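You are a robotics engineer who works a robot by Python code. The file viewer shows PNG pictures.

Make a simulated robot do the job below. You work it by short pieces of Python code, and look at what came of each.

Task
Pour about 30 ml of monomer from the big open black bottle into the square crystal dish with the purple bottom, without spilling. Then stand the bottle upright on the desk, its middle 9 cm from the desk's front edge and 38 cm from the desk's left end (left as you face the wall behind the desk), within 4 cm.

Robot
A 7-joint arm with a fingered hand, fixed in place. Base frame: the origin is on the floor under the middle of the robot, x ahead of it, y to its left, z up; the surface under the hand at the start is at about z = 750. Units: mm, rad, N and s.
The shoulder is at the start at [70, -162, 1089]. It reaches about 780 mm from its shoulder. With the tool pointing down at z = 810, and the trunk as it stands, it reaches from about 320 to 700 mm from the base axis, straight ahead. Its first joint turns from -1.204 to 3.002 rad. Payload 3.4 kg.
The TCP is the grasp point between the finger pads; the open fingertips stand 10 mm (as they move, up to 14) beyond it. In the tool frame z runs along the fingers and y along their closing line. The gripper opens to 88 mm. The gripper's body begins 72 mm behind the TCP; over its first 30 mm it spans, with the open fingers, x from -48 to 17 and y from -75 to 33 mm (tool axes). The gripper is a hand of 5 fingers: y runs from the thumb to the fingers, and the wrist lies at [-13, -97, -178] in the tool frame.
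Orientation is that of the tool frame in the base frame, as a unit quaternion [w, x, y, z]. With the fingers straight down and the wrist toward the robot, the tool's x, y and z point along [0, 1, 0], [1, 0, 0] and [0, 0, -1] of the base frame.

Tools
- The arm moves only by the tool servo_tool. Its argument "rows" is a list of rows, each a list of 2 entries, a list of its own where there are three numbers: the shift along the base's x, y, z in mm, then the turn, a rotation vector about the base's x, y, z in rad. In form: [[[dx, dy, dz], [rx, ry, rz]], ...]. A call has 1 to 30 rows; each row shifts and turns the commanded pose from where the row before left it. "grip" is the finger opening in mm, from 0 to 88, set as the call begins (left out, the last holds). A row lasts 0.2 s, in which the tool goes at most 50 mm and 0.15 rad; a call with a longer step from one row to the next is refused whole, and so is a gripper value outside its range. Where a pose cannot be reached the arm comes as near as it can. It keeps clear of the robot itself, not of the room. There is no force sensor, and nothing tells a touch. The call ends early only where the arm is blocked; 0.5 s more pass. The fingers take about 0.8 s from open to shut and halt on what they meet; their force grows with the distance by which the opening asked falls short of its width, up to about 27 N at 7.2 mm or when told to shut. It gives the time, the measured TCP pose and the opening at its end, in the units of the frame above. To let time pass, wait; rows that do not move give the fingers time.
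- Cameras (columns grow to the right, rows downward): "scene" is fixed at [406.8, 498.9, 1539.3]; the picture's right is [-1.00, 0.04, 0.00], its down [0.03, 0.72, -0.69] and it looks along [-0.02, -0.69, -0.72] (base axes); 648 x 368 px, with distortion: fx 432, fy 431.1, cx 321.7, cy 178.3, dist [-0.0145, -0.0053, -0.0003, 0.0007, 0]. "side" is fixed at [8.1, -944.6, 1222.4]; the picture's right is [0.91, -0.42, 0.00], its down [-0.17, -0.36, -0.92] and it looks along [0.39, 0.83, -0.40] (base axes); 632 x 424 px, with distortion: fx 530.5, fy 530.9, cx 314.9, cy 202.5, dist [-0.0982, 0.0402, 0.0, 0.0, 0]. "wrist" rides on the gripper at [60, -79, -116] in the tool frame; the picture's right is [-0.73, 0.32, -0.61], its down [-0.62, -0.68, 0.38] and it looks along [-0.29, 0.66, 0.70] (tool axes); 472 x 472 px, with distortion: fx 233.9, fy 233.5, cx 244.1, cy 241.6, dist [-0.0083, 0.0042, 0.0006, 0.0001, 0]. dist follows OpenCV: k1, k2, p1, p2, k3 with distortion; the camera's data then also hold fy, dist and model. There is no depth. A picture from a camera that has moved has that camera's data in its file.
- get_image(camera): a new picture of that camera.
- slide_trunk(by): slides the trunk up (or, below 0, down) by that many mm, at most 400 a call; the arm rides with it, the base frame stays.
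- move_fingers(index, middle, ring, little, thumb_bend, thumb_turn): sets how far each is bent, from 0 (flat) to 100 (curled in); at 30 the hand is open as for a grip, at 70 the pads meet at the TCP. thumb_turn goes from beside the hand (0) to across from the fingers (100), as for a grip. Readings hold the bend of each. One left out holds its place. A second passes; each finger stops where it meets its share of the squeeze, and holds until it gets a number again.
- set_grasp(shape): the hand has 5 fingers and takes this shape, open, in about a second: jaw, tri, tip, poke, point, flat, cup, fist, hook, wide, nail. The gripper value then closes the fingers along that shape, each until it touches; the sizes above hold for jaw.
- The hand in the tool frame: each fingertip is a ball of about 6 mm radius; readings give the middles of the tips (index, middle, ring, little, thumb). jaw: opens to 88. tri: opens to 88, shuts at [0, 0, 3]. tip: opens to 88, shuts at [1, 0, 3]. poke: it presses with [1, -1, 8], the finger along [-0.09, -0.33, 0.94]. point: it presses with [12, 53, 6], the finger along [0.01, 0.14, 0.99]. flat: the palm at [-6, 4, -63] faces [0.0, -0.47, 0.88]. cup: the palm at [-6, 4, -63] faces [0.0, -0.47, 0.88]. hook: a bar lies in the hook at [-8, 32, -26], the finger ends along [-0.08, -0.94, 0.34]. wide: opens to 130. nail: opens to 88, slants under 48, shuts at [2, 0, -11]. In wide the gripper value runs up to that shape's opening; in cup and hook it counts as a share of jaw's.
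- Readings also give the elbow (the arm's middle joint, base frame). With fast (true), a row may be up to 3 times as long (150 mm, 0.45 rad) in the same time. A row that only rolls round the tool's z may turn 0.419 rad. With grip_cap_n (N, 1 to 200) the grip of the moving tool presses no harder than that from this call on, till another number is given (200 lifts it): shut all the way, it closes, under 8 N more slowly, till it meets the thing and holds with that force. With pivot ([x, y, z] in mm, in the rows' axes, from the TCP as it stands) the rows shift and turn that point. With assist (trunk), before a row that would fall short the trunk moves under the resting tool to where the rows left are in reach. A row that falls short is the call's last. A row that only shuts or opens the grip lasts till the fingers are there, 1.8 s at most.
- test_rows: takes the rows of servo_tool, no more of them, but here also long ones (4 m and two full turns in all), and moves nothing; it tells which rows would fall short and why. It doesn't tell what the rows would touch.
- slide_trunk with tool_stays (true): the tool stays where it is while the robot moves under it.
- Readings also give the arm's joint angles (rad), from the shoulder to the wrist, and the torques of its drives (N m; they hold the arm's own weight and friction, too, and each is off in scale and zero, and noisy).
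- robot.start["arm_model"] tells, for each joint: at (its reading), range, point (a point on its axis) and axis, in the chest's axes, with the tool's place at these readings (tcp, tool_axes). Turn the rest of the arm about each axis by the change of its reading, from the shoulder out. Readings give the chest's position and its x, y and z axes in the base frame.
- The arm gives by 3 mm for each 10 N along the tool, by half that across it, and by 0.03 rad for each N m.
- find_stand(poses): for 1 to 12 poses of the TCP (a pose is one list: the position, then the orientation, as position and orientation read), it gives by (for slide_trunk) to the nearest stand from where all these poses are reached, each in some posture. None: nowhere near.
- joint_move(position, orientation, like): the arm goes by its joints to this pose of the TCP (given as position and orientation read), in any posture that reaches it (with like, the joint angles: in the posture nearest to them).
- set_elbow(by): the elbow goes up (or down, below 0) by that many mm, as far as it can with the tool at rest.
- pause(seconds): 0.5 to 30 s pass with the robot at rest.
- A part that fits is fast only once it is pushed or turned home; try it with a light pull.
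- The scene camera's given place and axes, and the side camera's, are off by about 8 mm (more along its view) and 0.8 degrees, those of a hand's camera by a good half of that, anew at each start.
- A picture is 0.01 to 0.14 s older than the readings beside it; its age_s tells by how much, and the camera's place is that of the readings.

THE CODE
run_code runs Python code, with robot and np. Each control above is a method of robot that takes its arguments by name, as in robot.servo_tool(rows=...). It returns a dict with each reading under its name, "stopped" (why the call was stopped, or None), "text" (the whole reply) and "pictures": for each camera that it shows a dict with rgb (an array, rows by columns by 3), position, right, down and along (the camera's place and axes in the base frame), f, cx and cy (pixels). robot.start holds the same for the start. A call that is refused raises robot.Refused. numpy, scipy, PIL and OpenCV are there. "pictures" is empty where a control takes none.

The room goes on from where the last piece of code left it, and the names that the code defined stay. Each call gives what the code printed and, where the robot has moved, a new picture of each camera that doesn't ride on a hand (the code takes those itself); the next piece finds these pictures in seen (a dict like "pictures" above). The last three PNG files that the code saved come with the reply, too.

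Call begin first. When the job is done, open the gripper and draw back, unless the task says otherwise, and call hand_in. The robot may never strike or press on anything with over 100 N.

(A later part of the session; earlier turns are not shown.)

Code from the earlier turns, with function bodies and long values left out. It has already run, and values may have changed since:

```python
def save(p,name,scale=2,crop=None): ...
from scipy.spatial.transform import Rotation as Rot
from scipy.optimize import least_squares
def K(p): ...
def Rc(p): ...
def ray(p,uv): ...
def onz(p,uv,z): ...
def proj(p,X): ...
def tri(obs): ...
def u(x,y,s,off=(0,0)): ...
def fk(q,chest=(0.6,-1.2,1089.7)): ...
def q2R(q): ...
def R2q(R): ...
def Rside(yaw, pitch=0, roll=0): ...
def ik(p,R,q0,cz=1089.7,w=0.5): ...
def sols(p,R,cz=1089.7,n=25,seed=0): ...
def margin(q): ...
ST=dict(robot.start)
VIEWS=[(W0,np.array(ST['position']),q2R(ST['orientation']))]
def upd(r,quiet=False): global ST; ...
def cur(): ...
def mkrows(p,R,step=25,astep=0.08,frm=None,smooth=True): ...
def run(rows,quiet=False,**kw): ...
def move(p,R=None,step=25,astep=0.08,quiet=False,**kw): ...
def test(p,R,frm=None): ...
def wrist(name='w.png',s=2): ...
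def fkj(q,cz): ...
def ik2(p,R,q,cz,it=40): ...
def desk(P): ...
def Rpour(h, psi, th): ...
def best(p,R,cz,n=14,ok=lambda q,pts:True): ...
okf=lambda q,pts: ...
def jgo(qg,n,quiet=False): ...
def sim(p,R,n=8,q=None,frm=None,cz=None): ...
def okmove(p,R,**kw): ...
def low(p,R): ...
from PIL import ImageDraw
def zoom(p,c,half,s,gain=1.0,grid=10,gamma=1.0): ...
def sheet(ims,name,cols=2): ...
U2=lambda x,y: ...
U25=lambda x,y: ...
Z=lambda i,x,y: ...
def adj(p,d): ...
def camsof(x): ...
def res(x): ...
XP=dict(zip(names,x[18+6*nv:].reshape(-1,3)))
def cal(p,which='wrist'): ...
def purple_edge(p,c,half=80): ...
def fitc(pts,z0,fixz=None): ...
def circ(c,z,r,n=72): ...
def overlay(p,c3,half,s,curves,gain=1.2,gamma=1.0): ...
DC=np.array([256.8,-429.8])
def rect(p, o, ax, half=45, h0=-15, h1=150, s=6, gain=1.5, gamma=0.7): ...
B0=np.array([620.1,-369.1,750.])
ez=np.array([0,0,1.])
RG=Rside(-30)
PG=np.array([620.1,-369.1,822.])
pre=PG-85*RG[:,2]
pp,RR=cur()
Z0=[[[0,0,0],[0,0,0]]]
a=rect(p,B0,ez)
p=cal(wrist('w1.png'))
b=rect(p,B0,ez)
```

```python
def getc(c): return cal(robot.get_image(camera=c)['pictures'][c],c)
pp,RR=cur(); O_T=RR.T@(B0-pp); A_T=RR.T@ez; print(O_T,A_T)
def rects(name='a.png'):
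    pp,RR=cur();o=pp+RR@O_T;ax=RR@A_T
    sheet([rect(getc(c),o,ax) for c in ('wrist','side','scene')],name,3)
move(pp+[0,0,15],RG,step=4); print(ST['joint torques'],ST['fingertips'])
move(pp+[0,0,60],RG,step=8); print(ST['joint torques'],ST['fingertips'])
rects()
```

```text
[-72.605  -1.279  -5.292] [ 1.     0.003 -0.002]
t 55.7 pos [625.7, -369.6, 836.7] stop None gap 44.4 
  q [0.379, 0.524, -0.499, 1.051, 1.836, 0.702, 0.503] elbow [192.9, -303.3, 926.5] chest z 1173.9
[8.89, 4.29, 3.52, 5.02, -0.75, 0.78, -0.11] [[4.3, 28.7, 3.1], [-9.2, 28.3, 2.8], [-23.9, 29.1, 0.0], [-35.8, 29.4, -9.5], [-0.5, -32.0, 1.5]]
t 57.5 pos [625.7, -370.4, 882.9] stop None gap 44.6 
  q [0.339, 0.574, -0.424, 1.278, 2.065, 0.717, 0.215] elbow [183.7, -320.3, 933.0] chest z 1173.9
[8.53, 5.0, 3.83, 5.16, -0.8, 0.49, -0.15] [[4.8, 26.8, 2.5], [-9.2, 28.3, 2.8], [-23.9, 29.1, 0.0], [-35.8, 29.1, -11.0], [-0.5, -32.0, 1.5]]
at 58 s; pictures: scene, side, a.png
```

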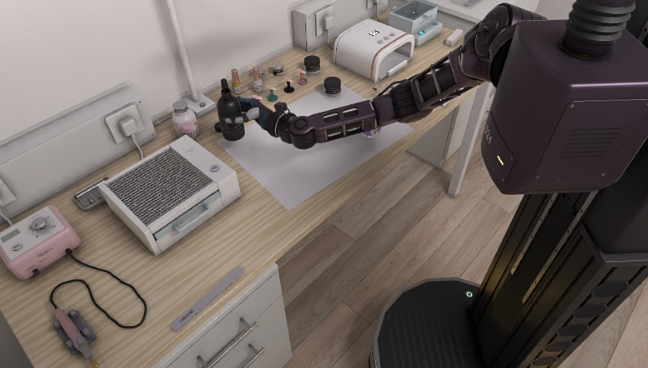

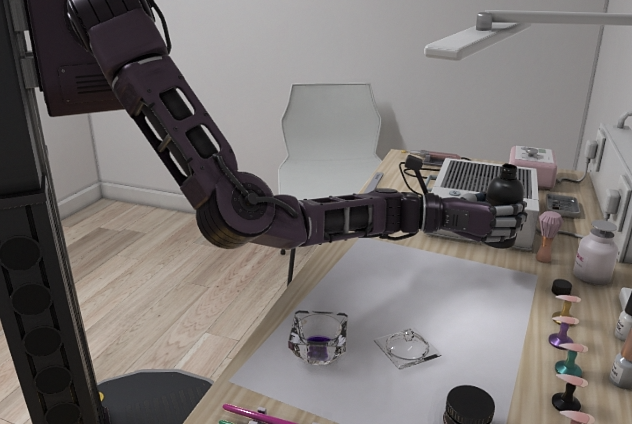

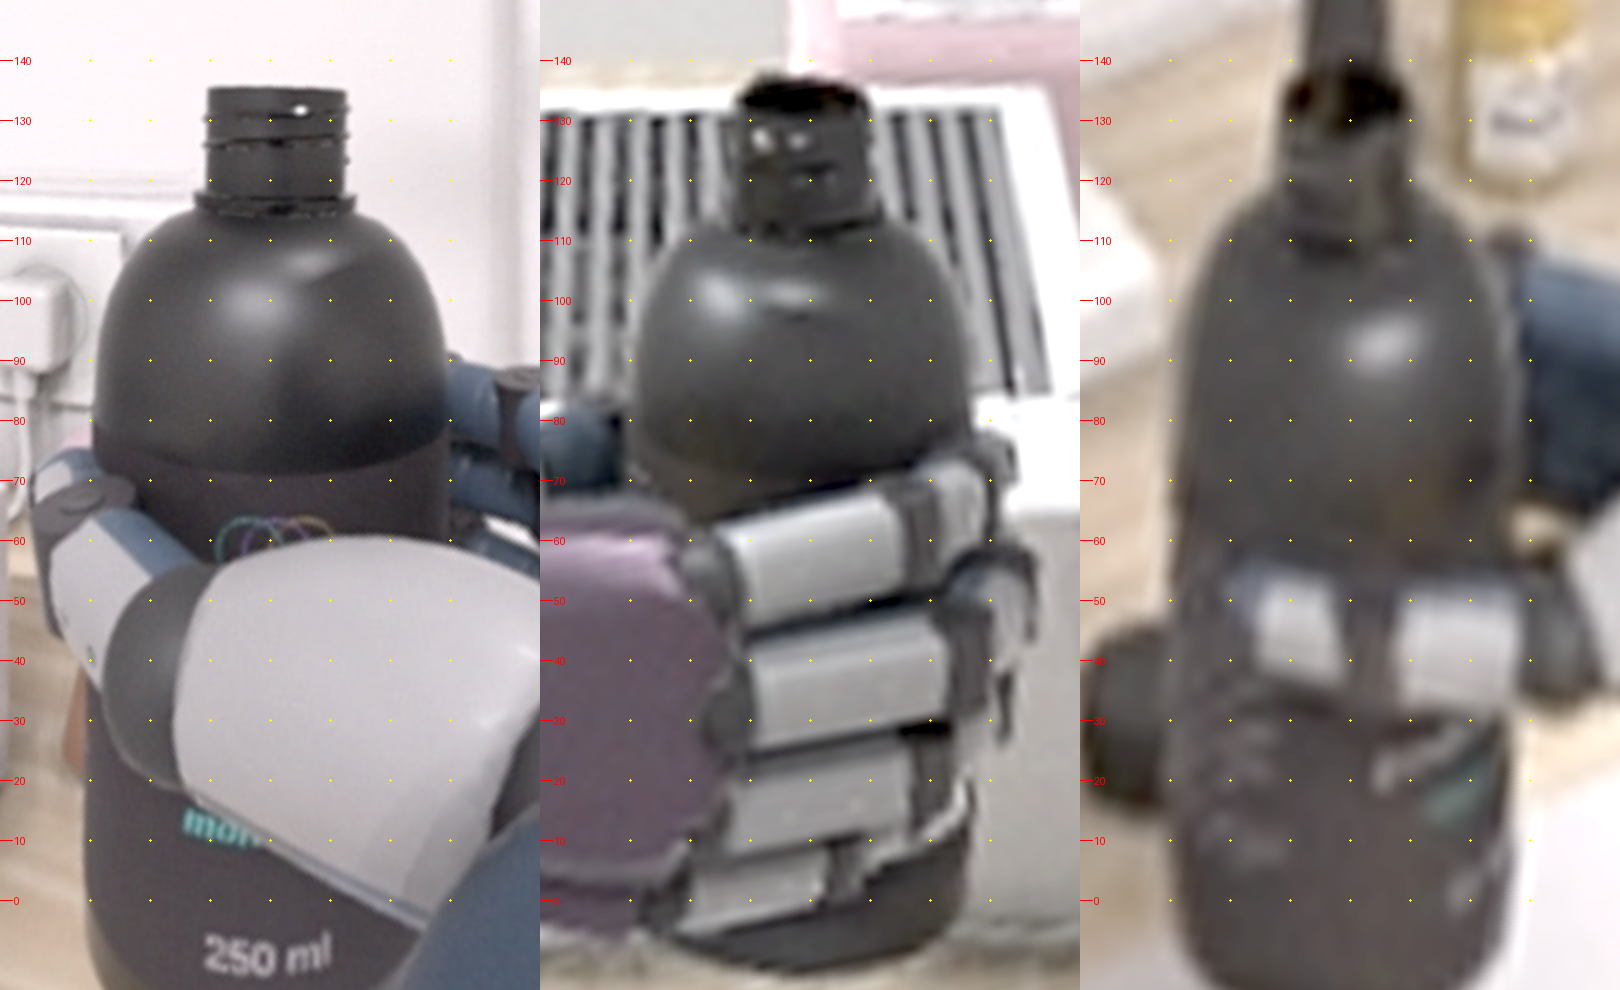

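```python
def rout(h):
    h=np.asarray(h,float)
    return np.where(h<86,28.7,np.where(h<115,11.3+17.4*np.sqrt(np.clip(1-((h-86)/29)**2,0,1)),11.3))
hs=np.arange(1.5,134,0.5)+.25;rin=rout(hs)-1.3
def Vth(th):
    t=np.radians(th);lipz=134*np.cos(t)-10*np.sin(t)
    d=np.clip((lipz-hs*np.cos(t))/np.sin(t)/rin,-1,1)
    return float(np.sum(rin**2*(np.pi/2+np.arcsin(d)+d*np.sqrt(1-d*d)))*.5/1000)
print({t:round(Vth(t)) for t in (1,30,40,50,55,60,65,70,72,74,76,78,80,82,84,86,88,90,95)})
HANDP=np.array([[xx,yy,zz] for xx in (14,-45) for yy,zz in [(28,10),(40,3),(52,-18),(56,-40),(40,-60)]]+[[8,-42,3],[8,-48,-20],[-8,-48,-20]],float)
tt=np.linspace(0,2*np.pi,24,endpoint=False)
def botpts(O,A):
    e1=np.cross(A,[0,0,1.]);e1/=np.linalg.norm(e1);e2=np.cross(A,e1)
    return np.array([O+A*h+rout(h)*(np.cos(t)*e1+np.sin(t)*e2) for h in (0,40,80,90,96,102,108,112,116,134) for t in tt])
DYAW=np.arctan2(*(XP['dB1']-XP['dA2'])[[1,0]])
def pourpose(h,psi,th,back=8,cd=9,cr=9):
    Rb=Rpour(h,psi,th); R=Rb@Rot.align_vectors([[1,0,0]],[A_T])[0].as_matrix()
    hv=np.array([np.cos(np.radians(h)),np.sin(np.radians(h)),0]);A=R@A_T
    dn=-ez+A*A[2]; dn=dn/np.linalg.norm(dn) if th>0.1 else hv
    lip=R@(O_T+134*A_T)+10.5*dn
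    P=np.r_[botpts(O_T,A_T),HANDP]@R.T-lip
    L=np.r_[DC-back*hv,0];Pw=P+L
    d=(Pw[:,:2]-DC)@np.array([[np.cos(DYAW),-np.sin(DYAW)],[np.sin(DYAW),np.cos(DYAW)]])
    over=np.abs(d).max(1)<44
    L[2]=max(np.max(750+cd-P[:,2]),np.max(789+cr-P[over,2]))
    return L-lip,R,L
for psi in (0,20,35,50): print(psi,[(t,round(pourpose(-90,psi,t)[2][2])) for t in (30,45,55,60,65,70,75,80,85,90)])
res_=[]
for h in (-120,-105,-90,-75,-60):
  for psi in (10,20,30,40):
    for cz in (1300,1360,1420):
        bb=None
        for q in ([-0.5,0.5,-0.2,1.8,2.3,0.8,0.7],[-0.2,0.6,-0.5,1.7,2.3,1.0,0.7],[-0.7,0.3,0.1,1.7,2.2,0.5,0.7]):
            qs=[];ok=True
            for th in range(30,100,5):
                p_,R_,_=pourpose(h,psi,th);q,e,pts=ik2(p_,R_,q,cz);qs.append(q);ok&=e<1
            qs=np.array(qs);m=min(margin(a) for a in qs)
            if ok and (bb is None or m>bb[0]): bb=(m,qs,pts[3])
        if bb and bb[0]>0.2: print(h,psi,cz,round(bb[0],2),bb[1][0].round(2),bb[1][-1].round(2),bb[2].round())
```

```text
{1: 258, 30: 256, 40: 255, 50: 250, 55: 245, 60: 238, 65: 228, 70: 212, 72: 203, 74: 192, 76: 179, 78: 164, 80: 148, 82: 131, 84: 115, 86: 99, 88: 83, 90: 67, 95: 33}
Traceback (most recent call last):
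  File "code27", line 28, in <module>
    for psi in (0,20,35,50): print(psi,[(t,round(pourpose(-90,psi,t)[2][2])) for t in (30,45,55,60,65,70,75,80,85,90)])
                                                 ~~~~~~~~^^^^^^^^^^^
  File "code27", line 23, in pourpose
    L=np.r_[DC-back*hv,0];Pw=P+L
            ~~^~~~~~~~
ValueError: operands could not be broadcast together with shapes (2,) (3,)
at 58 s; pictures: none, as the robot has not moved
```

```python
def pourpose(h,psi,th,back=8,cd=9,cr=9):
    Rb=Rpour(h,psi,th); R=Rb@Rot.align_vectors([[1,0,0]],[A_T])[0].as_matrix()
    hv=np.array([np.cos(np.radians(h)),np.sin(np.radians(h)),0]);A=R@A_T
    dn=-ez+A*A[2]; dn=dn/np.linalg.norm(dn) if th>0.1 else hv
    lip=R@(O_T+134*A_T)+10.5*dn
    P=np.r_[botpts(O_T,A_T),HANDP]@R.T-lip
    L=np.r_[DC-back*hv[:2],0];Pw=P+L
    d=(Pw[:,:2]-DC)@np.array([[np.cos(DYAW),-np.sin(DYAW)],[np.sin(DYAW),np.cos(DYAW)]])
    over=np.abs(d).max(1)<44
    L[2]=max(np.max(750+cd-P[:,2]),np.max(789+cr-P[over,2]))
    return L-lip,R,L
for psi in (0,20,35,50): print(psi,[(t,round(pourpose(-90,psi,t)[2][2])) for t in (30,45,55,60,65,70,75,80,85,90)])
for h in (-120,-105,-90,-75,-60):
  for psi in (10,20,30,40):
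    for cz in (1300,1360,1420):
        bb=None
        for q in ([-0.5,0.5,-0.2,1.8,2.3,0.8,0.7],[-0.2,0.6,-0.5,1.7,2.3,1.0,0.7],[-0.7,0.3,0.1,1.7,2.2,0.5,0.7]):
            qs=[];ok=True
            for th in range(30,100,5):
                p_,R_,_=pourpose(h,psi,th);q,e,pts=ik2(p_,R_,q,cz);qs.append(q);ok&=e<1
            qs=np.array(qs);m=min(margin(a) for a in qs)
            if ok and (bb is None or m>bb[0]): bb=(m,qs,pts[3])
        if bb and bb[0]>0.2: print(h,psi,cz,round(bb[0],2),bb[1][0].round(2),bb[1][-1].round(2),bb[2].round())
```

```text
0 [(30, 900), (45, 866), (55, 851), (60, 842), (65, 837), (70, 833), (75, 829), (80, 825), (85, 821), (90, 817)]
20 [(30, 904), (45, 867), (55, 851), (60, 846), (65, 844), (70, 841), (75, 838), (80, 834), (85, 831), (90, 827)]
35 [(30, 908), (45, 867), (55, 855), (60, 853), (65, 851), (70, 843), (75, 840), (80, 837), (85, 833), (90, 816)]
50 [(30, 912), (45, 903), (55, 862), (60, 858), (65, 856), (70, 853), (75, 851), (80, 847), (85, 844), (90, 840)]
-105 40 1420 0.29 [-0.29  0.37 -0.42  1.1   1.98  1.13  1.14] [-0.46  0.55 -0.23  1.27  2.42  0.14  1.56] [ -24. -318. 1169.]
-90 40 1300 0.22 [-0.66  0.73 -0.4   1.81  2.11  1.19  0.93] [-0.86  0.98 -0.17  1.82  2.6   0.23  1.56] [ -46. -415. 1164.]
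-90 40 1360 0.33 [-0.53  0.6  -0.45  1.5   1.98  1.09  1.07] [-0.67  0.81 -0.26  1.55  2.39  0.09  1.63] [ -43. -381. 1172.]
-90 40 1420 0.54 [-0.43  0.31 -0.17  1.11  1.53  0.81  1.27] [-0.51  0.57 -0.15  1.2   2.32 -0.15  1.45] [ -33. -324. 1177.]
-75 30 1420 0.31 [-0.42  0.54 -0.52  1.15  1.8   0.94  1.25] [-0.42  0.9  -0.59  1.26  2.55 -0.12  1.43] [   9. -395. 1225.]
-75 40 1360 0.43 [-0.72  0.3   0.15  1.52  1.25  0.43  1.28] [-0.63  0.29  0.52  1.51  1.38 -0.83  1.86] [ -81. -265. 1110.]
-60 30 1360 0.47 [-0.65  0.78 -0.48  1.45  1.7   0.87  1.27] [-0.66  1.03 -0.32  1.44  2.17 -0.3   1.62] [ -12. -421. 1211.]
at 58 s; pictures: none, as the robot has not moved
```

```python
out=[]
for h in (-100,-90,-80,-70,-60):
  for psi in (20,28,35):
    poses=[pourpose(h,psi,th,12) for th in range(30,100,5)]
    for cz in (1330,1370,1410):
        for q in ([-0.5,0.5,-0.2,1.8,2.3,0.8,0.7],[-0.7,0.3,0.1,1.7,2.2,0.5,0.7],[-0.7,0.3,0.2,1.5,1.2,0.4,1.3],[-0.6,0.15,0.3,1.4,1.2,0.2,1.3]):
            qs=[];ok=True;sv=[];el=[]
            for p_,R_,_ in poses:
                q,e,pts=ik2(p_,R_,q,cz);qs.append(q);ok&=e<1;sv.append(np.linalg.svd(fkj(q,cz)[3])[1][-1]);el.append(pts[3])
            qs=np.array(qs);m=min(margin(a) for a in qs)
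            if ok and m>0.2: out.append((m,min(sv[5:]),np.abs(np.diff(qs,axis=0)).max(),h,psi,cz,qs,el))
for o in sorted(out,key=lambda o:-min(o[0]*150,o[1]))[:18]: print(round(o[0],2),round(o[1]),round(o[2],2),o[3:6],o[6][0].round(2),o[6][8].round(2),o[6][-1].round(2),o[7][0].round())
```

```text
0.26 55 0.18 (-70, 35, 1330) [-0.74  0.16  0.32  1.62  1.14  0.23  1.24] [-0.6  -0.01  0.71  1.74  0.96 -0.77  1.63] [-0.56  0.18  0.72  1.63  1.13 -1.15  1.89] [-115. -221. 1088.]
0.33 39 0.29 (-60, 28, 1370) [-0.71  0.37  0.07  1.42  1.2   0.44  1.32] [-0.61  0.15  0.56  1.54  1.01 -0.67  1.55] [-0.54  0.34  0.55  1.43  1.15 -1.09  1.78] [ -96. -276. 1135.]
0.34 38 0.24 (-60, 28, 1370) [-0.71  0.35  0.11  1.42  1.14  0.41  1.35] [-0.62  0.16  0.55  1.54  1.01 -0.66  1.56] [-0.55  0.36  0.53  1.43  1.16 -1.07  1.78] [ -97. -269. 1132.]
0.37 37 0.19 (-60, 28, 1370) [-0.71  0.32  0.14  1.42  1.08  0.39  1.38] [-0.63  0.19  0.52  1.54  1.01 -0.63  1.59] [-0.56  0.38  0.5   1.43  1.18 -1.04  1.8 ] [ -98. -263. 1130.]
0.28 36 0.3 (-70, 28, 1410) [-0.55  0.21  0.13  1.23  1.16  0.48  1.28] [-0.4  -0.07  0.8   1.43  0.83 -0.71  1.45] [-0.33  0.12  0.8   1.3   0.89 -1.14  1.69] [ -64. -230. 1139.]
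0.29 35 0.22 (-70, 28, 1410) [-0.55  0.18  0.18  1.23  1.09  0.45  1.32] [-0.42 -0.05  0.77  1.43  0.84 -0.69  1.47] [-0.35  0.13  0.77  1.3   0.91 -1.12  1.7 ] [ -63. -222. 1137.]
0.22 57 0.21 (-70, 35, 1330) [-0.76  0.21  0.26  1.62  1.26  0.28  1.16] [-0.58 -0.04  0.75  1.74  0.96 -0.81  1.59] [-0.53  0.15  0.76  1.63  1.1  -1.2   1.86] [-116. -233. 1092.]
0.36 32 0.14 (-70, 35, 1370) [-0.67  0.48 -0.14  1.4   1.47  0.66  1.25] [-0.73  0.76 -0.23  1.55  2.25  0.22  1.18] [-0.65  0.95 -0.33  1.45  2.51 -0.18  1.37] [ -79. -301. 1137.]
0.2 36 0.17 (-80, 35, 1410) [-0.51  0.37 -0.18  1.21  1.53  0.75  1.22] [-0.58  0.59 -0.24  1.39  2.31  0.27  1.11] [-0.54  0.84 -0.41  1.36  2.66 -0.07  1.29] [ -48. -268. 1144.]
0.46 26 0.22 (-70, 35, 1370) [-0.67  0.27  0.14  1.4   1.1   0.42  1.38] [-0.63  0.13  0.52  1.55  1.09 -0.54  1.62] [-0.58  0.31  0.52  1.45  1.28 -0.92  1.83] [ -92. -249. 1120.]
0.45 26 0.26 (-70, 35, 1370) [-0.67  0.32  0.09  1.4   1.2   0.47  1.33] [-0.63  0.13  0.52  1.55  1.09 -0.54  1.62] [-0.58  0.31  0.52  1.45  1.28 -0.92  1.83] [ -91. -260. 1124.]
0.45 26 0.26 (-70, 35, 1370) [-0.67  0.3   0.11  1.4   1.16  0.45  1.35] [-0.62  0.12  0.54  1.55  1.08 -0.55  1.6 ] [-0.57  0.29  0.54  1.45  1.27 -0.93  1.82] [ -91. -255. 1122.]
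0.29 22 0.12 (-60, 35, 1330) [-0.83  0.45  0.11  1.56  1.08  0.4   1.49] [-0.86  0.51  0.26  1.66  1.31 -0.32  1.74] [-0.8   0.69  0.23  1.53  1.68 -0.67  1.78] [-116. -298. 1122.]
0.25 22 0.13 (-60, 35, 1330) [-0.83  0.62 -0.08  1.56  1.37  0.58  1.35] [-0.9   0.88 -0.12  1.66  1.99  0.11  1.4 ] [-0.83  0.96 -0.08  1.53  2.18 -0.37  1.55] [ -99. -338. 1139.]
0.52 20 0.17 (-60, 28, 1410) [-0.58  0.39 -0.05  1.16  1.06  0.56  1.52] [-0.62  0.41  0.18  1.32  1.24 -0.31  1.61] [-0.54  0.57  0.15  1.21  1.49 -0.74  1.72] [ -64. -277. 1155.]
0.3 20 0.14 (-60, 35, 1330) [-0.83  0.47  0.09  1.56  1.12  0.42  1.46] [-0.86  0.48  0.29  1.66  1.31 -0.35  1.71] [-0.79  0.66  0.26  1.53  1.65 -0.71  1.79] [-114. -303. 1124.]
0.52 19 0.17 (-60, 28, 1410) [-0.58  0.39 -0.05  1.16  1.06  0.56  1.52] [-0.62  0.4   0.19  1.32  1.24 -0.31  1.61] [-0.54  0.57  0.15  1.21  1.48 -0.74  1.72] [ -64. -278. 1155.]
0.32 18 0.24 (-80, 35, 1410) [-0.51  0.14  0.19  1.21  1.1   0.5   1.34] [-0.42 -0.07  0.73  1.39  0.97 -0.54  1.49] [-0.39  0.08  0.76  1.36  1.04 -0.98  1.79] [ -54. -211. 1130.]
at 58 s; pictures: none, as the robot has not moved
```

```python
H,PSI=-75,33
okmove((430,-330,905),Rside(-34),step=15,astep=0.04)
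upd(robot.slide_trunk(by=190,tool_stays=True))
p_,R_,L_=pourpose(H,PSI,25,12);print(p_,L_)
q=sim(p_+[0,0,25],R_,4)
for th in range(30,100,10):
    p2,R2,L2=pourpose(H,PSI,th,12);q,e,pts=ik2(p2,R2,q,ST['chest position'][2]);print(th,q.round(2),round(e,1),L2.round(),pts[3].round())
rects()
```

```text
t 61.1 pos [429.5, -327.9, 907.3] stop None gap 44.6 
  q [-0.333, 0.74, -0.304, 2.086, 2.066, 1.143, 0.108] elbow [19.6, -365.5, 941.3] chest z 1172.9
t 64.5 pos [429.0, -329.4, 905.4] stop None gap 44.5 
  q [-0.091, 0.471, -0.555, 1.162, 1.567, 1.087, 0.817] elbow [65.0, -288.2, 1079.5] chest z 1363.6
[ 249.741 -385.234  874.674] [ 253.694 -418.209  927.092]
   [-0.25  0.53 -0.5   1.33  1.67  1.07  0.81] 0.3 el [  28. -307. 1093.] wr [ 204. -250.  907.]
   [-0.4   0.59 -0.46  1.47  1.76  1.07  0.84] 0.2 el [  -8. -323. 1111.] wr [ 163. -259.  922.]
   [-0.54  0.64 -0.42  1.58  1.84  1.07  0.89] 0.2 el [ -38. -338. 1133.] wr [ 123. -269.  937.]
   [-0.68  0.7  -0.38  1.66  1.91  1.05  0.98] 0.2 el [ -63. -353. 1159.] wr [  83. -282.  953.]
30 [-0.6   0.65 -0.44  1.49  1.88  0.96  1.1 ] 0.0 [ 254. -418.  906.] [ -51. -339. 1140.]
40 [-0.6   0.68 -0.44  1.51  1.99  0.84  1.14] 0.0 [ 254. -418.  882.] [ -50. -346. 1145.]
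50 [-0.61  0.72 -0.44  1.53  2.1   0.71  1.18] 0.0 [ 254. -418.  859.] [ -47. -355. 1152.]
60 [-0.63  0.79 -0.44  1.59  2.25  0.59  1.2 ] 0.0 [ 254. -418.  848.] [ -43. -373. 1167.]
70 [-0.66  0.88 -0.43  1.64  2.4   0.46  1.24] 0.1 [ 254. -418.  843.] [ -36. -393. 1186.]
80 [-0.67  0.97 -0.43  1.65  2.51  0.3   1.31] 0.1 [ 254. -418.  837.] [ -25. -409. 1203.]
90 [-0.63  0.99 -0.44  1.55  2.57  0.08  1.38] 0.1 [ 254. -418.  816.] [ -16. -413. 1204.]
at 64 s; pictures: scene, side, a.png
```

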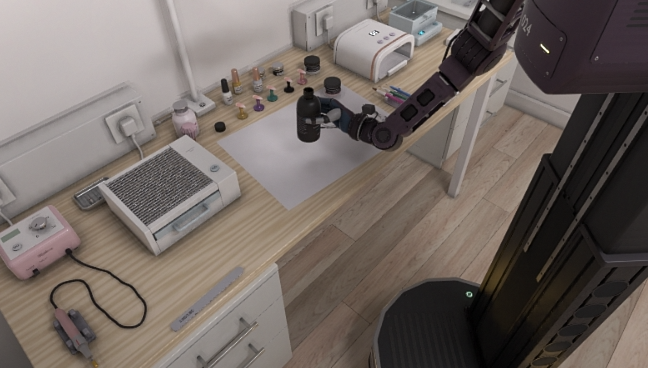

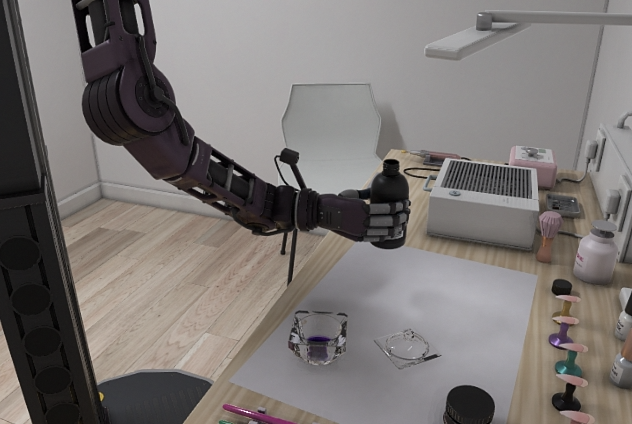

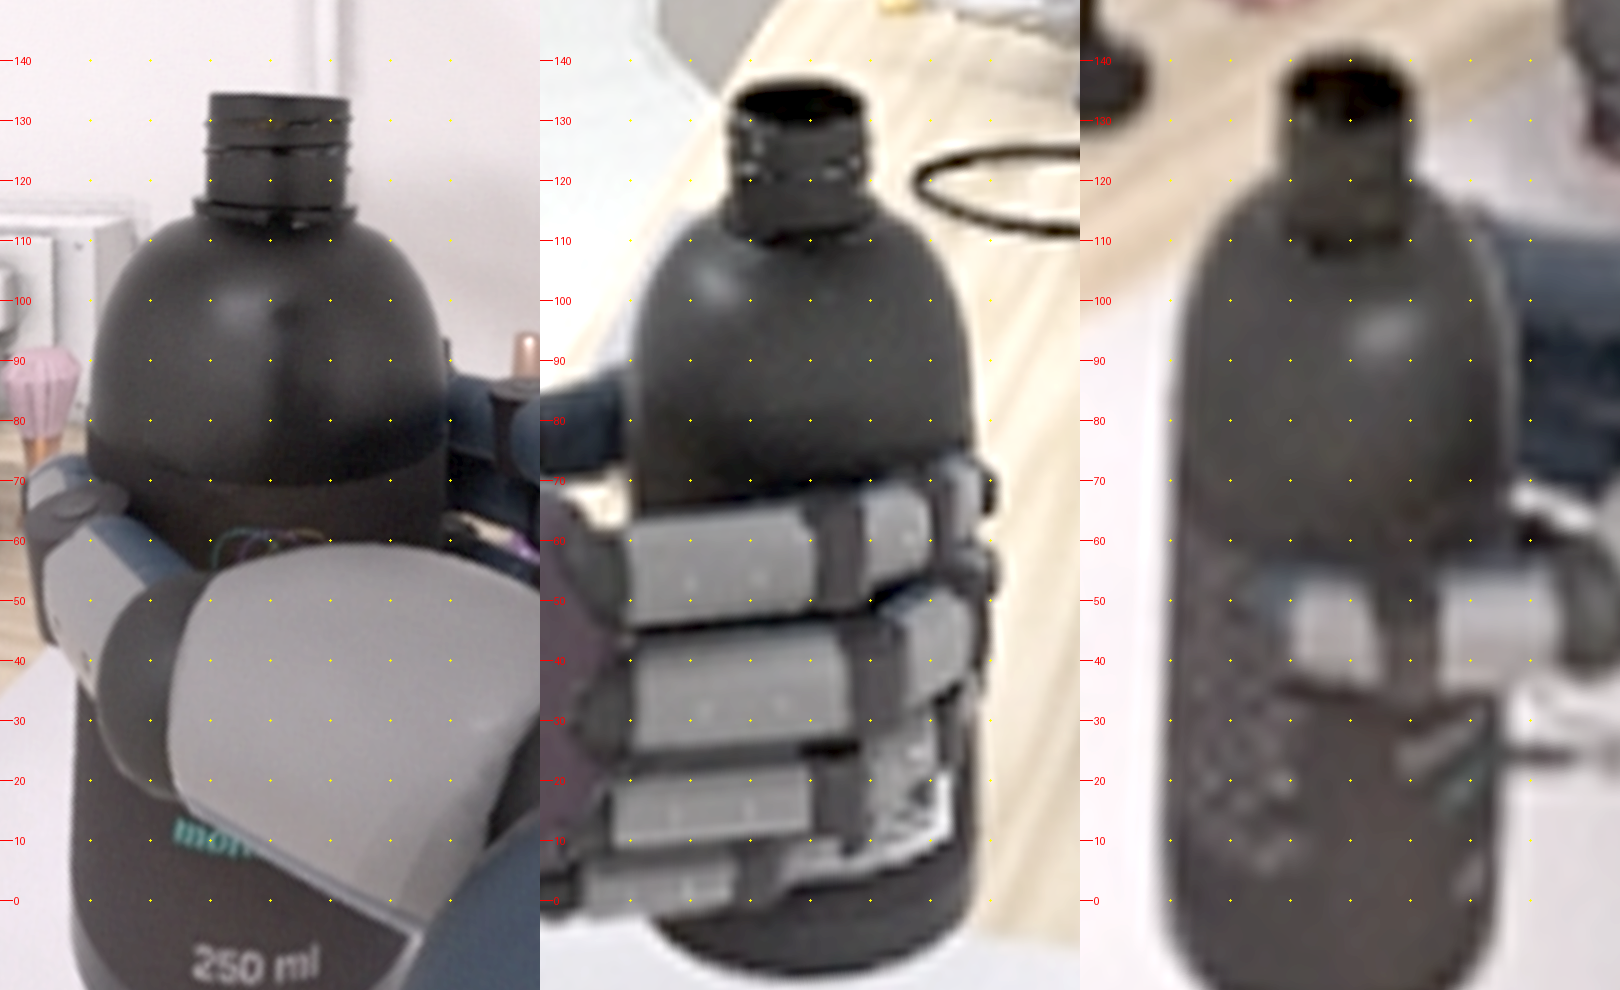

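```python
from scipy.ndimage import map_coordinates,gaussian_filter
PH=np.array([0,3,8,80,86,92,98,103,107,110,112.5,114,117,134.]);PR=np.array([25,27.6,28.7,28.7,28.6,28.0,26.4,24,21.3,18.2,14.8,12.6,11.4,11.3])
def contour(p,o,ax,hl):
    pts=[];nr=[];cpos=np.array(p['position'])
    for h,sg in hl:
        r=np.interp(h,PH,PR);dr=(np.interp(h+.5,PH,PR)-np.interp(h-.5,PH,PR))
        c=o+ax*h;v=cpos-c;va=v@ax;vp=v-va*ax;D=np.linalg.norm(vp);e1=vp/D;e2=np.cross(ax,e1)
        cs=np.clip((r+dr*va)/D,-.99,.99);rad=cs*e1+sg*np.sqrt(1-cs*cs)*e2
        pts.append(c+r*rad);n=rad-dr*ax;nr.append(n/np.linalg.norm(n))
    return np.array(pts),np.array(nr)
def ringpts(p,o,ax,h,r,sgn,angs):
    c=o+ax*h;v=np.array(p['position'])-c;va=v@ax;vp=v-va*ax;e1=vp/np.linalg.norm(vp);e2=np.cross(ax,e1)
    if va*sgn>0: e1=-e1
    P=np.array([c+r*(np.cos(a)*e1+np.sin(a)*e2) for a in angs]);return P,np.tile(ax*sgn,(len(P),1))
def modelpts(p,o,ax,kind):
    top=[(h,s) for h in (88,92,96,100,104,108,120,123,128,132) for s in (1,-1)]
    if kind=='wrist': hl=[a for a in top if not(a[1]==1 and a[0]<95)]+[(h,-1) for h in (8,12,16,20,24,80,84)]
    else: hl=top+[(h,s) for h in (6,10,14) for s in (1,-1)]
    a=contour(p,o,ax,hl);b=ringpts(p,o,ax,134,11.2,1,(-.6,-.3,0,.3,.6));c=ringpts(p,o,ax,1.5,26.5,-1,(-.8,-.5,-.2,.1,.4))
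    return np.r_[a[0],b[0],c[0]],np.r_[a[1],b[1],c[1]]
def fitbottle(pics,O,A,show=None):
    pp,RR=cur();O=O.copy();A=A.copy()
    def pose(v):
        A2=A+[0,v[3],v[4]];A2=A2/np.linalg.norm(A2);return O+72*A+v[:3]-72*A2,A2
    v=np.zeros(5)
    for it,rg in enumerate((8,5,3,2)):
        o,a=pose(v);T=[]
        for kind,p in pics.items():
            g=gaussian_filter(np.log(np.asarray(p['rgb']).astype(float).mean(2)+60),0.6)
            P,N=modelpts(p,pp+RR@o,RR@a,kind);q=proj(p,P);n=proj(p,P+N*.5)-q;sc=np.linalg.norm(n,axis=1)*2;n/=np.linalg.norm(n,axis=1)[:,None]
            rr=rg*(1 if kind=='wrist' else .5)+.5;ss=np.arange(-rr,rr,.1);S=q[:,None]+ss[None,:,None]*n[:,None]
            gr=np.gradient(map_coordinates(g,[S[...,1],S[...,0]],order=3),axis=1)*10;k=gr.argmax(1);w=(gr.max(1)>.12)&(k>0)&(k<len(ss)-1)
            T.append((kind,p,q+ss[k][:,None]*n,n,w))
        def r(v):
            o,a=pose(v);out=[]
            for kind,p,t,n,w in T:
                q=proj(p,modelpts(p,pp+RR@o,RR@a,kind)[0]);out+=list(((q-t)*n).sum(1)[w]/(0.5 if kind=='wrist' else 0.8))
            return np.r_[out,v[:3]/5,v[3:]/.06]
        s=least_squares(r,v,loss='cauchy',x_scale=[1,1,1,.02,.02]);v=s.x
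    o,a=pose(v)
    if show: sheet([overlay(p,pp+RR@(o+a*70),*( (130,3) if k=='wrist' else (65,6)),[(modelpts(p,pp+RR@o,RR@a,k)[0],'red')],1.3,.7) for k,p in pics.items()],show)
    return o,a,np.median(np.abs(s.fun))
for k in range(3):
    o,a,e=fitbottle({'wrist':getc('wrist'),'side':getc('side')},O_T,A_T,'a.png');print(o,np.degrees(a[1:]),'mouth',o+134*a,e,ST['fingertips'])
    if k<2: upd(robot.pause(seconds=8),True)
```

```text
[-72.656  -5.328  -4.294] [ 1.885 -1.635] mouth [61.217 -0.92  -8.116] 0.44944245118156456 [[5.6, 27.5, 3.2], [-9.3, 28.4, 3.6], [-23.2, 27.5, 1.2], [-35.7, 29.2, -9.5], [-0.5, -32.0, 1.5]]
[-72.827  -6.041  -5.223] [ 2.43  -0.995] mouth [61.032 -0.358 -7.549] 0.3811158791667867 [[3.9, 27.2, 3.0], [-9.5, 27.9, 3.6], [-24.1, 28.9, 0.3], [-36.0, 28.4, -10.4], [-0.5, -32.0, 1.5]]
[-73.108  -5.298  -4.647] [ 1.783 -1.576] mouth [60.776 -1.127 -8.333] 0.38505052178379034 [[3.9, 27.2, 3.0], [-9.5, 27.9, 3.6], [-24.1, 28.9, 0.3], [-36.5, 28.3, -10.0], [-0.5, -32.0, 1.5]]
at 80 s; pictures: scene, side, a.png
```

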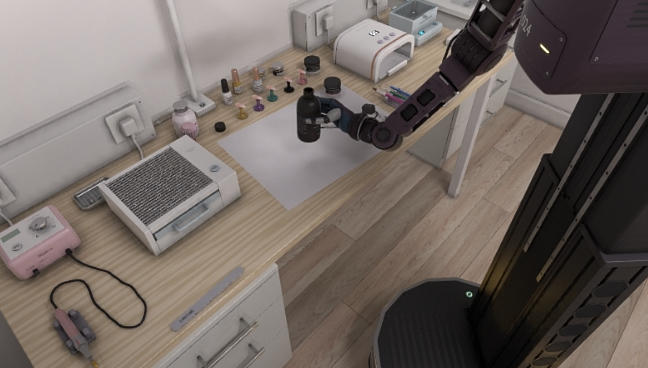

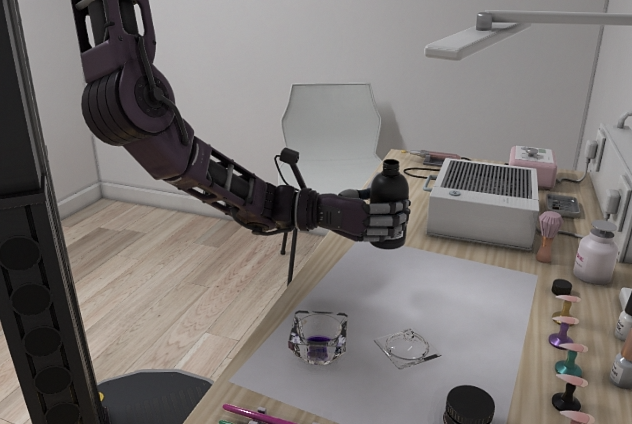

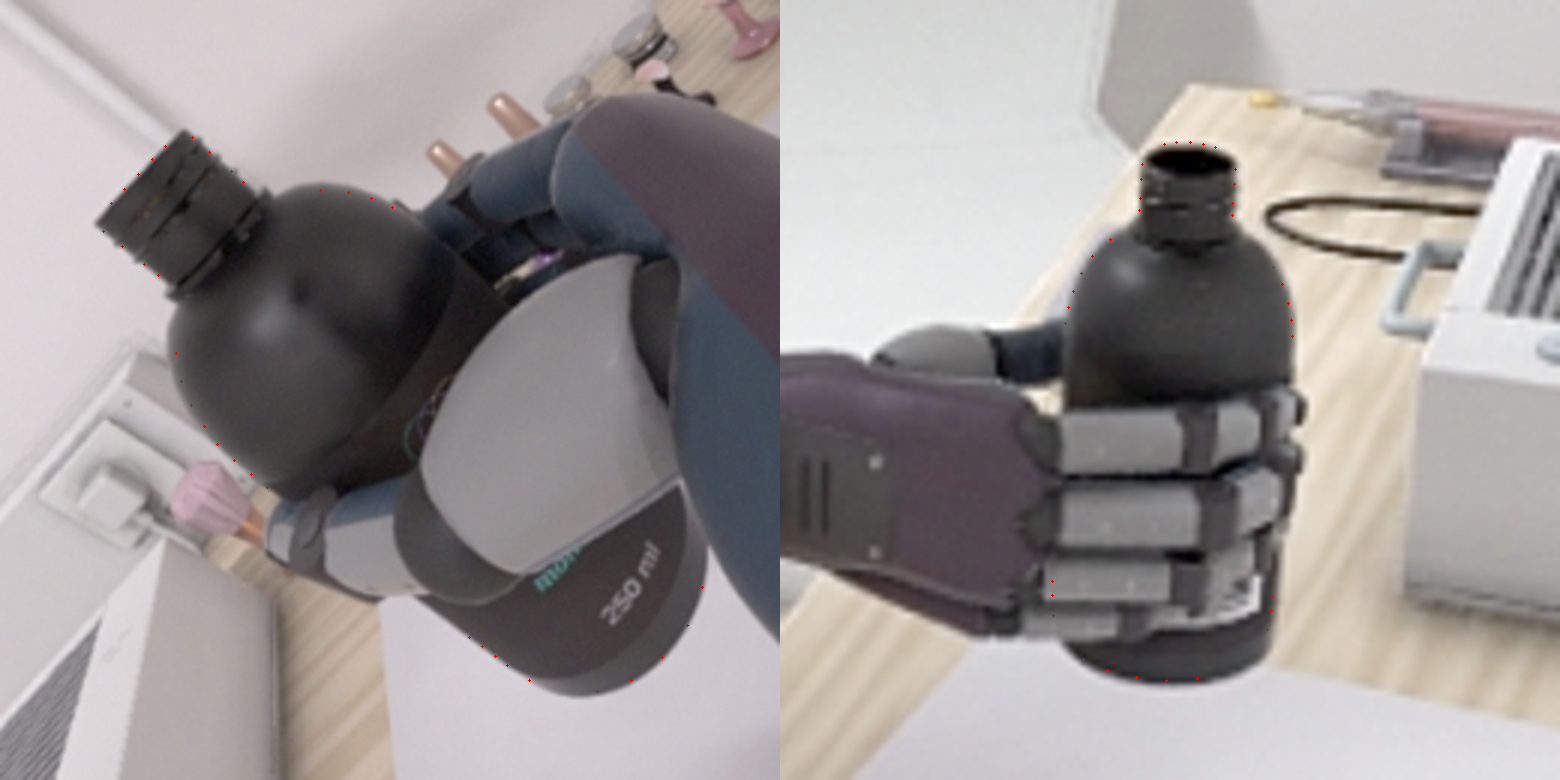

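```python
O_T=np.array([-72.9,-5.5,-4.7]);A_T=np.array([1,0.035,-0.025]);A_T/=np.linalg.norm(A_T)
def state(pr=True):
    pp,RR=cur();A=RR@A_T;dn=-ez+A*A[2];dn/=np.linalg.norm(dn);L=pp+RR@(O_T+134*A_T)+10.5*dn
    th=np.degrees(np.arccos(A[2]))
    if pr: print('tilt %.2f toward %.1f lip'%(th,np.degrees(np.arctan2(A[1],A[0]))),L.round(1),'lip-dish',(L[:2]-DC).round(1))
    return th,L
p_,R_,L_=pourpose(H,PSI,25,12)
okmove(p_+[0,0,12],R_,step=12,astep=0.035)
state()
pw,ps=getc('wrist'),getc('side');save(pw,'w1.png',2)
o,a,e=fitbottle({'wrist':pw,'side':ps},O_T,A_T,'a.png');print(o,np.degrees(a[1:]),'mouth',o+134*a,e)
```

```text
t 85.1 pos [251.0, -388.9, 886.3] stop None gap 43.6 
  q [-0.642, 0.679, -0.407, 1.59, 1.881, 1.054, 0.967] elbow [-58.0, -349.0, 1150.5] chest z 1362.9
tilt 24.65 toward -75.5 lip [ 253.7 -419.7  939.5] lip-dish [-3.1 10.1]
[-75.644  -6.569  -2.837] [ 1.691 -1.775] mouth [58.233 -2.613 -6.989] 0.3713443574653207
at 85 s; pictures: scene, side, w1.png, a.png
```

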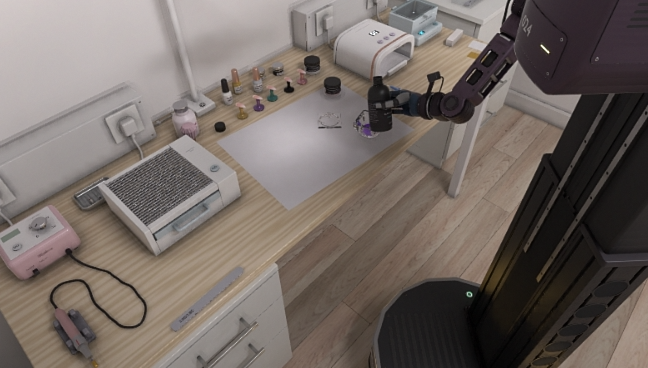

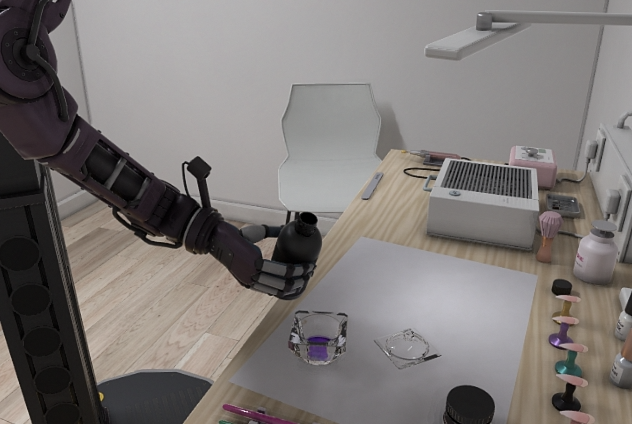

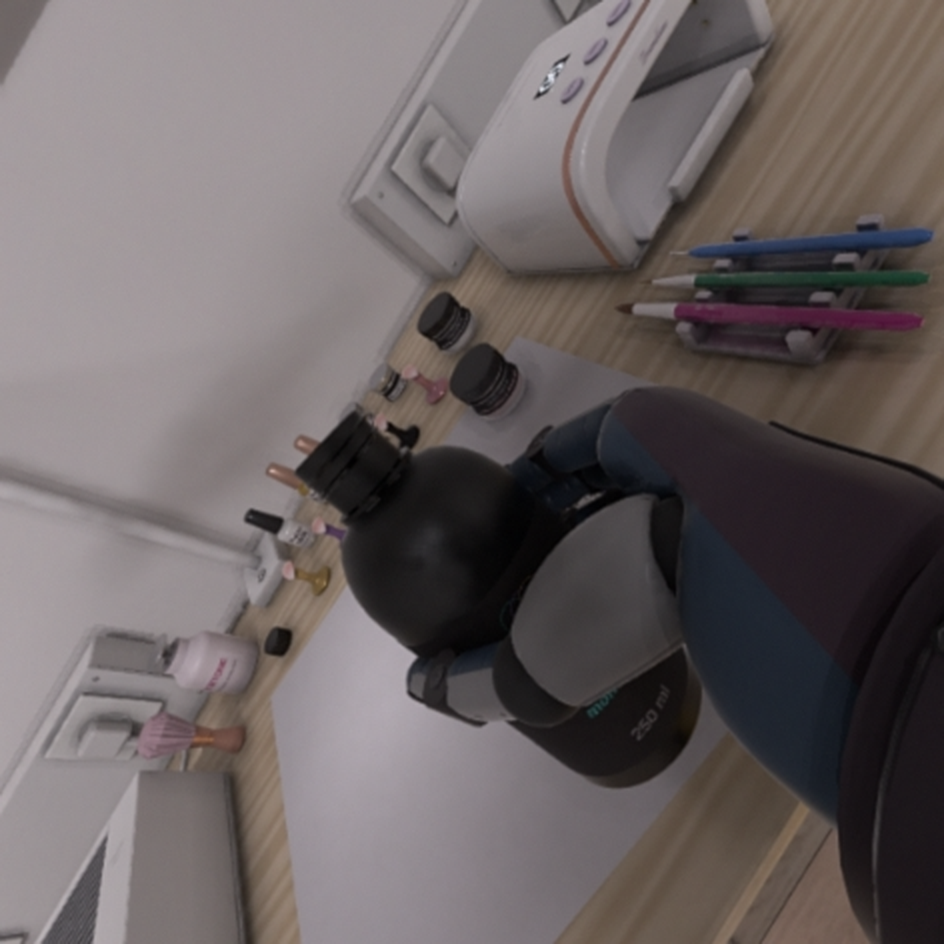

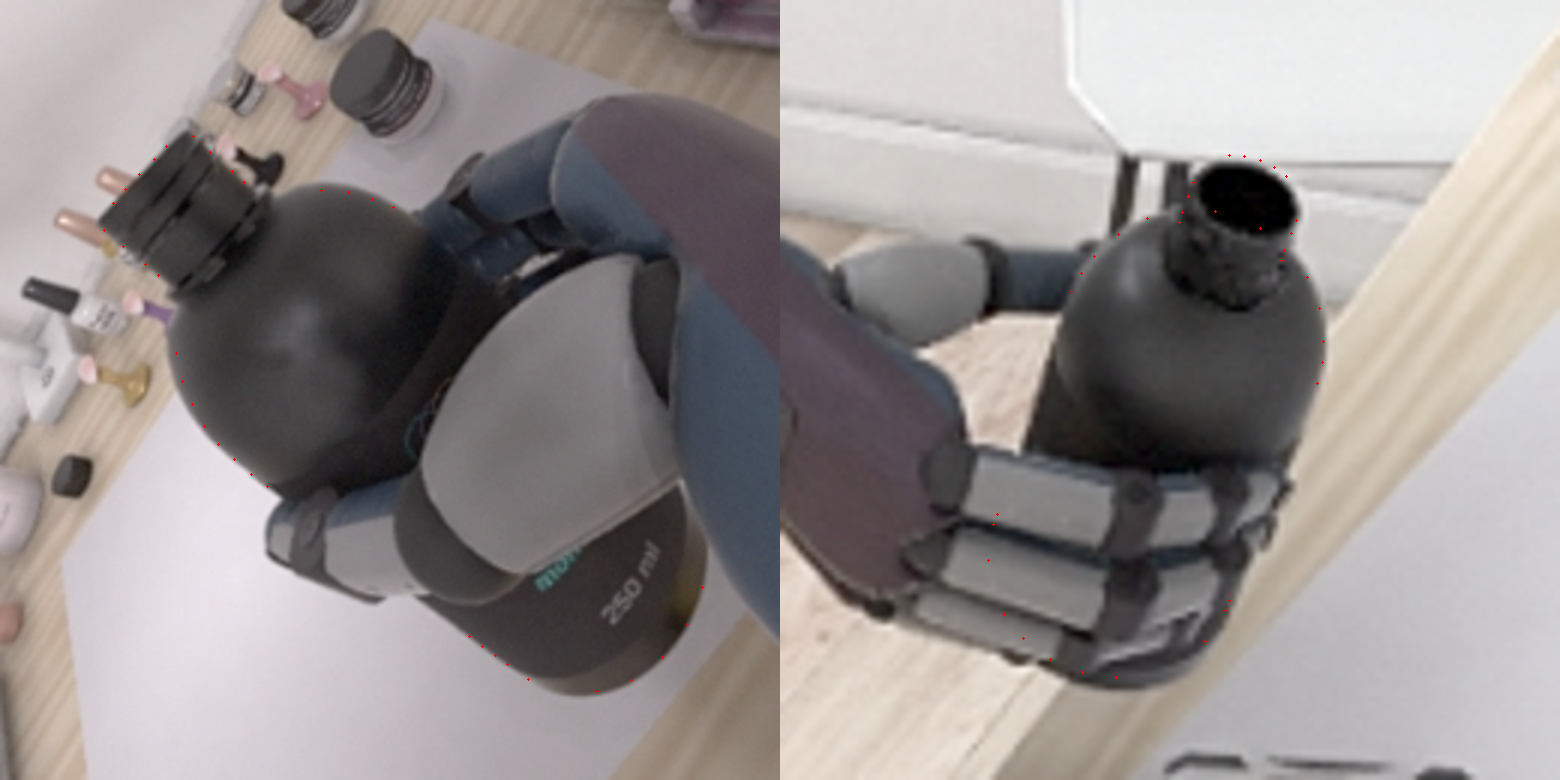

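```python
O_T=np.array([-73.8,-5.8,-4.2])
Rs=[];ts=[]
for p,pp,RR in VIEWS: Rs.append(RR.T@Rc(p));ts.append(RR.T@(p['position']-pp))
CAMR=Rot.from_matrix(np.array(Rs)).mean().as_matrix();CAMt=np.mean(ts,0);print(CAMt,np.std(ts,0))
def wfix(p):
    pp,RR=cur();q=dict(p);q['position']=pp+RR@CAMt;q['right'],q['down'],q['along']=(RR@CAMR).T;return cal(q)
LOG=[]
def look(tag=''):
    pw=robot.get_image(camera='wrist')['pictures']['wrist'];ps=getc('side')
    th,L=state(False);LOG.append(dict(t=ST['time'],th=th,L=L,w=cal(pw),wf=wfix(pw),s=ps,tag=tag,pose=cur()))
    return LOG[-1]
def panel(e,curves=[],s1=5,s2=5):
    a=overlay(e['s'],[DC[0],DC[1],805],60,s1,curves,1.1);b=overlay(e['w'],[DC[0],DC[1],780],60,s2,curves,1.35)
    ImageDraw.Draw(a).text((5,5),'th %.1f t %.1f %s'%(e['th'],e['t'],e['tag']),fill='red');return [a,b]
def gopour(th,n=None,extra=2,back=12,rate=2.0):
    th0,_=state(False);n=n or int(np.ceil(abs(th-th0)/rate));prev=cur();rows=[]
    pa,Ra,_=pourpose(H,PSI,th0,back);pa=pa+[0,0,extra];dp=prev[0]-pa;dr=Rot.from_matrix(prev[1]@Ra.T).as_rotvec()
    for s in np.linspace(0,1,n+3)[1:]:
        s=0.5-0.5*np.cos(np.pi*s)
        p2,R2,_=pourpose(H,PSI,th0+s*(th-th0),back);p2=p2+[0,0,extra]+dp*(1-s);R2=Rot.from_rotvec(dr*(1-s)).as_matrix()@R2
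        rows.append([(p2-prev[0]).tolist(),Rot.from_matrix(R2@prev[1].T).as_rotvec().tolist()]);prev=(p2,R2)
    run(rows);state()
gopour(40,extra=5);e1=look()
gopour(50,extra=4);e2=look()
sheet(panel(e1)+panel(e2),'a.png');save(e2['w'],'w1.png')
o,a,e=fitbottle({'wrist':e2['wf']},O_T,A_T);print(o,np.degrees(a[1:]),'mouth',o+134*a,e)
```

```text
[  59.906  -78.713 -116.535] [0.785 0.848 0.747]
t 87.5 pos [246.5, -372.6, 861.8] stop None gap 43.6 
  q [-0.672, 0.724, -0.398, 1.651, 2.065, 0.873, 1.016] elbow [-58.9, -356.8, 1159.8] chest z 1362.9
tilt 40.41 toward -75.2 lip [ 253.  -415.5  904.1] lip-dish [-3.8 14.3]
t 89.3 pos [247.1, -370.8, 828.9] stop None gap 43.6 
  q [-0.623, 0.723, -0.417, 1.555, 2.124, 0.705, 1.105] elbow [-47.0, -356.5, 1152.1] chest z 1362.9
tilt 49.94 toward -74.8 lip [ 255.7 -419.8  863.5] lip-dish [-1.1 10. ]
[-73.091  -4.077  -4.372] [ 1.707 -2.691] mouth [ 60.701  -0.085 -10.665] 0.2943869848299343
at 89 s; pictures: scene, side, a.png, w1.png
```

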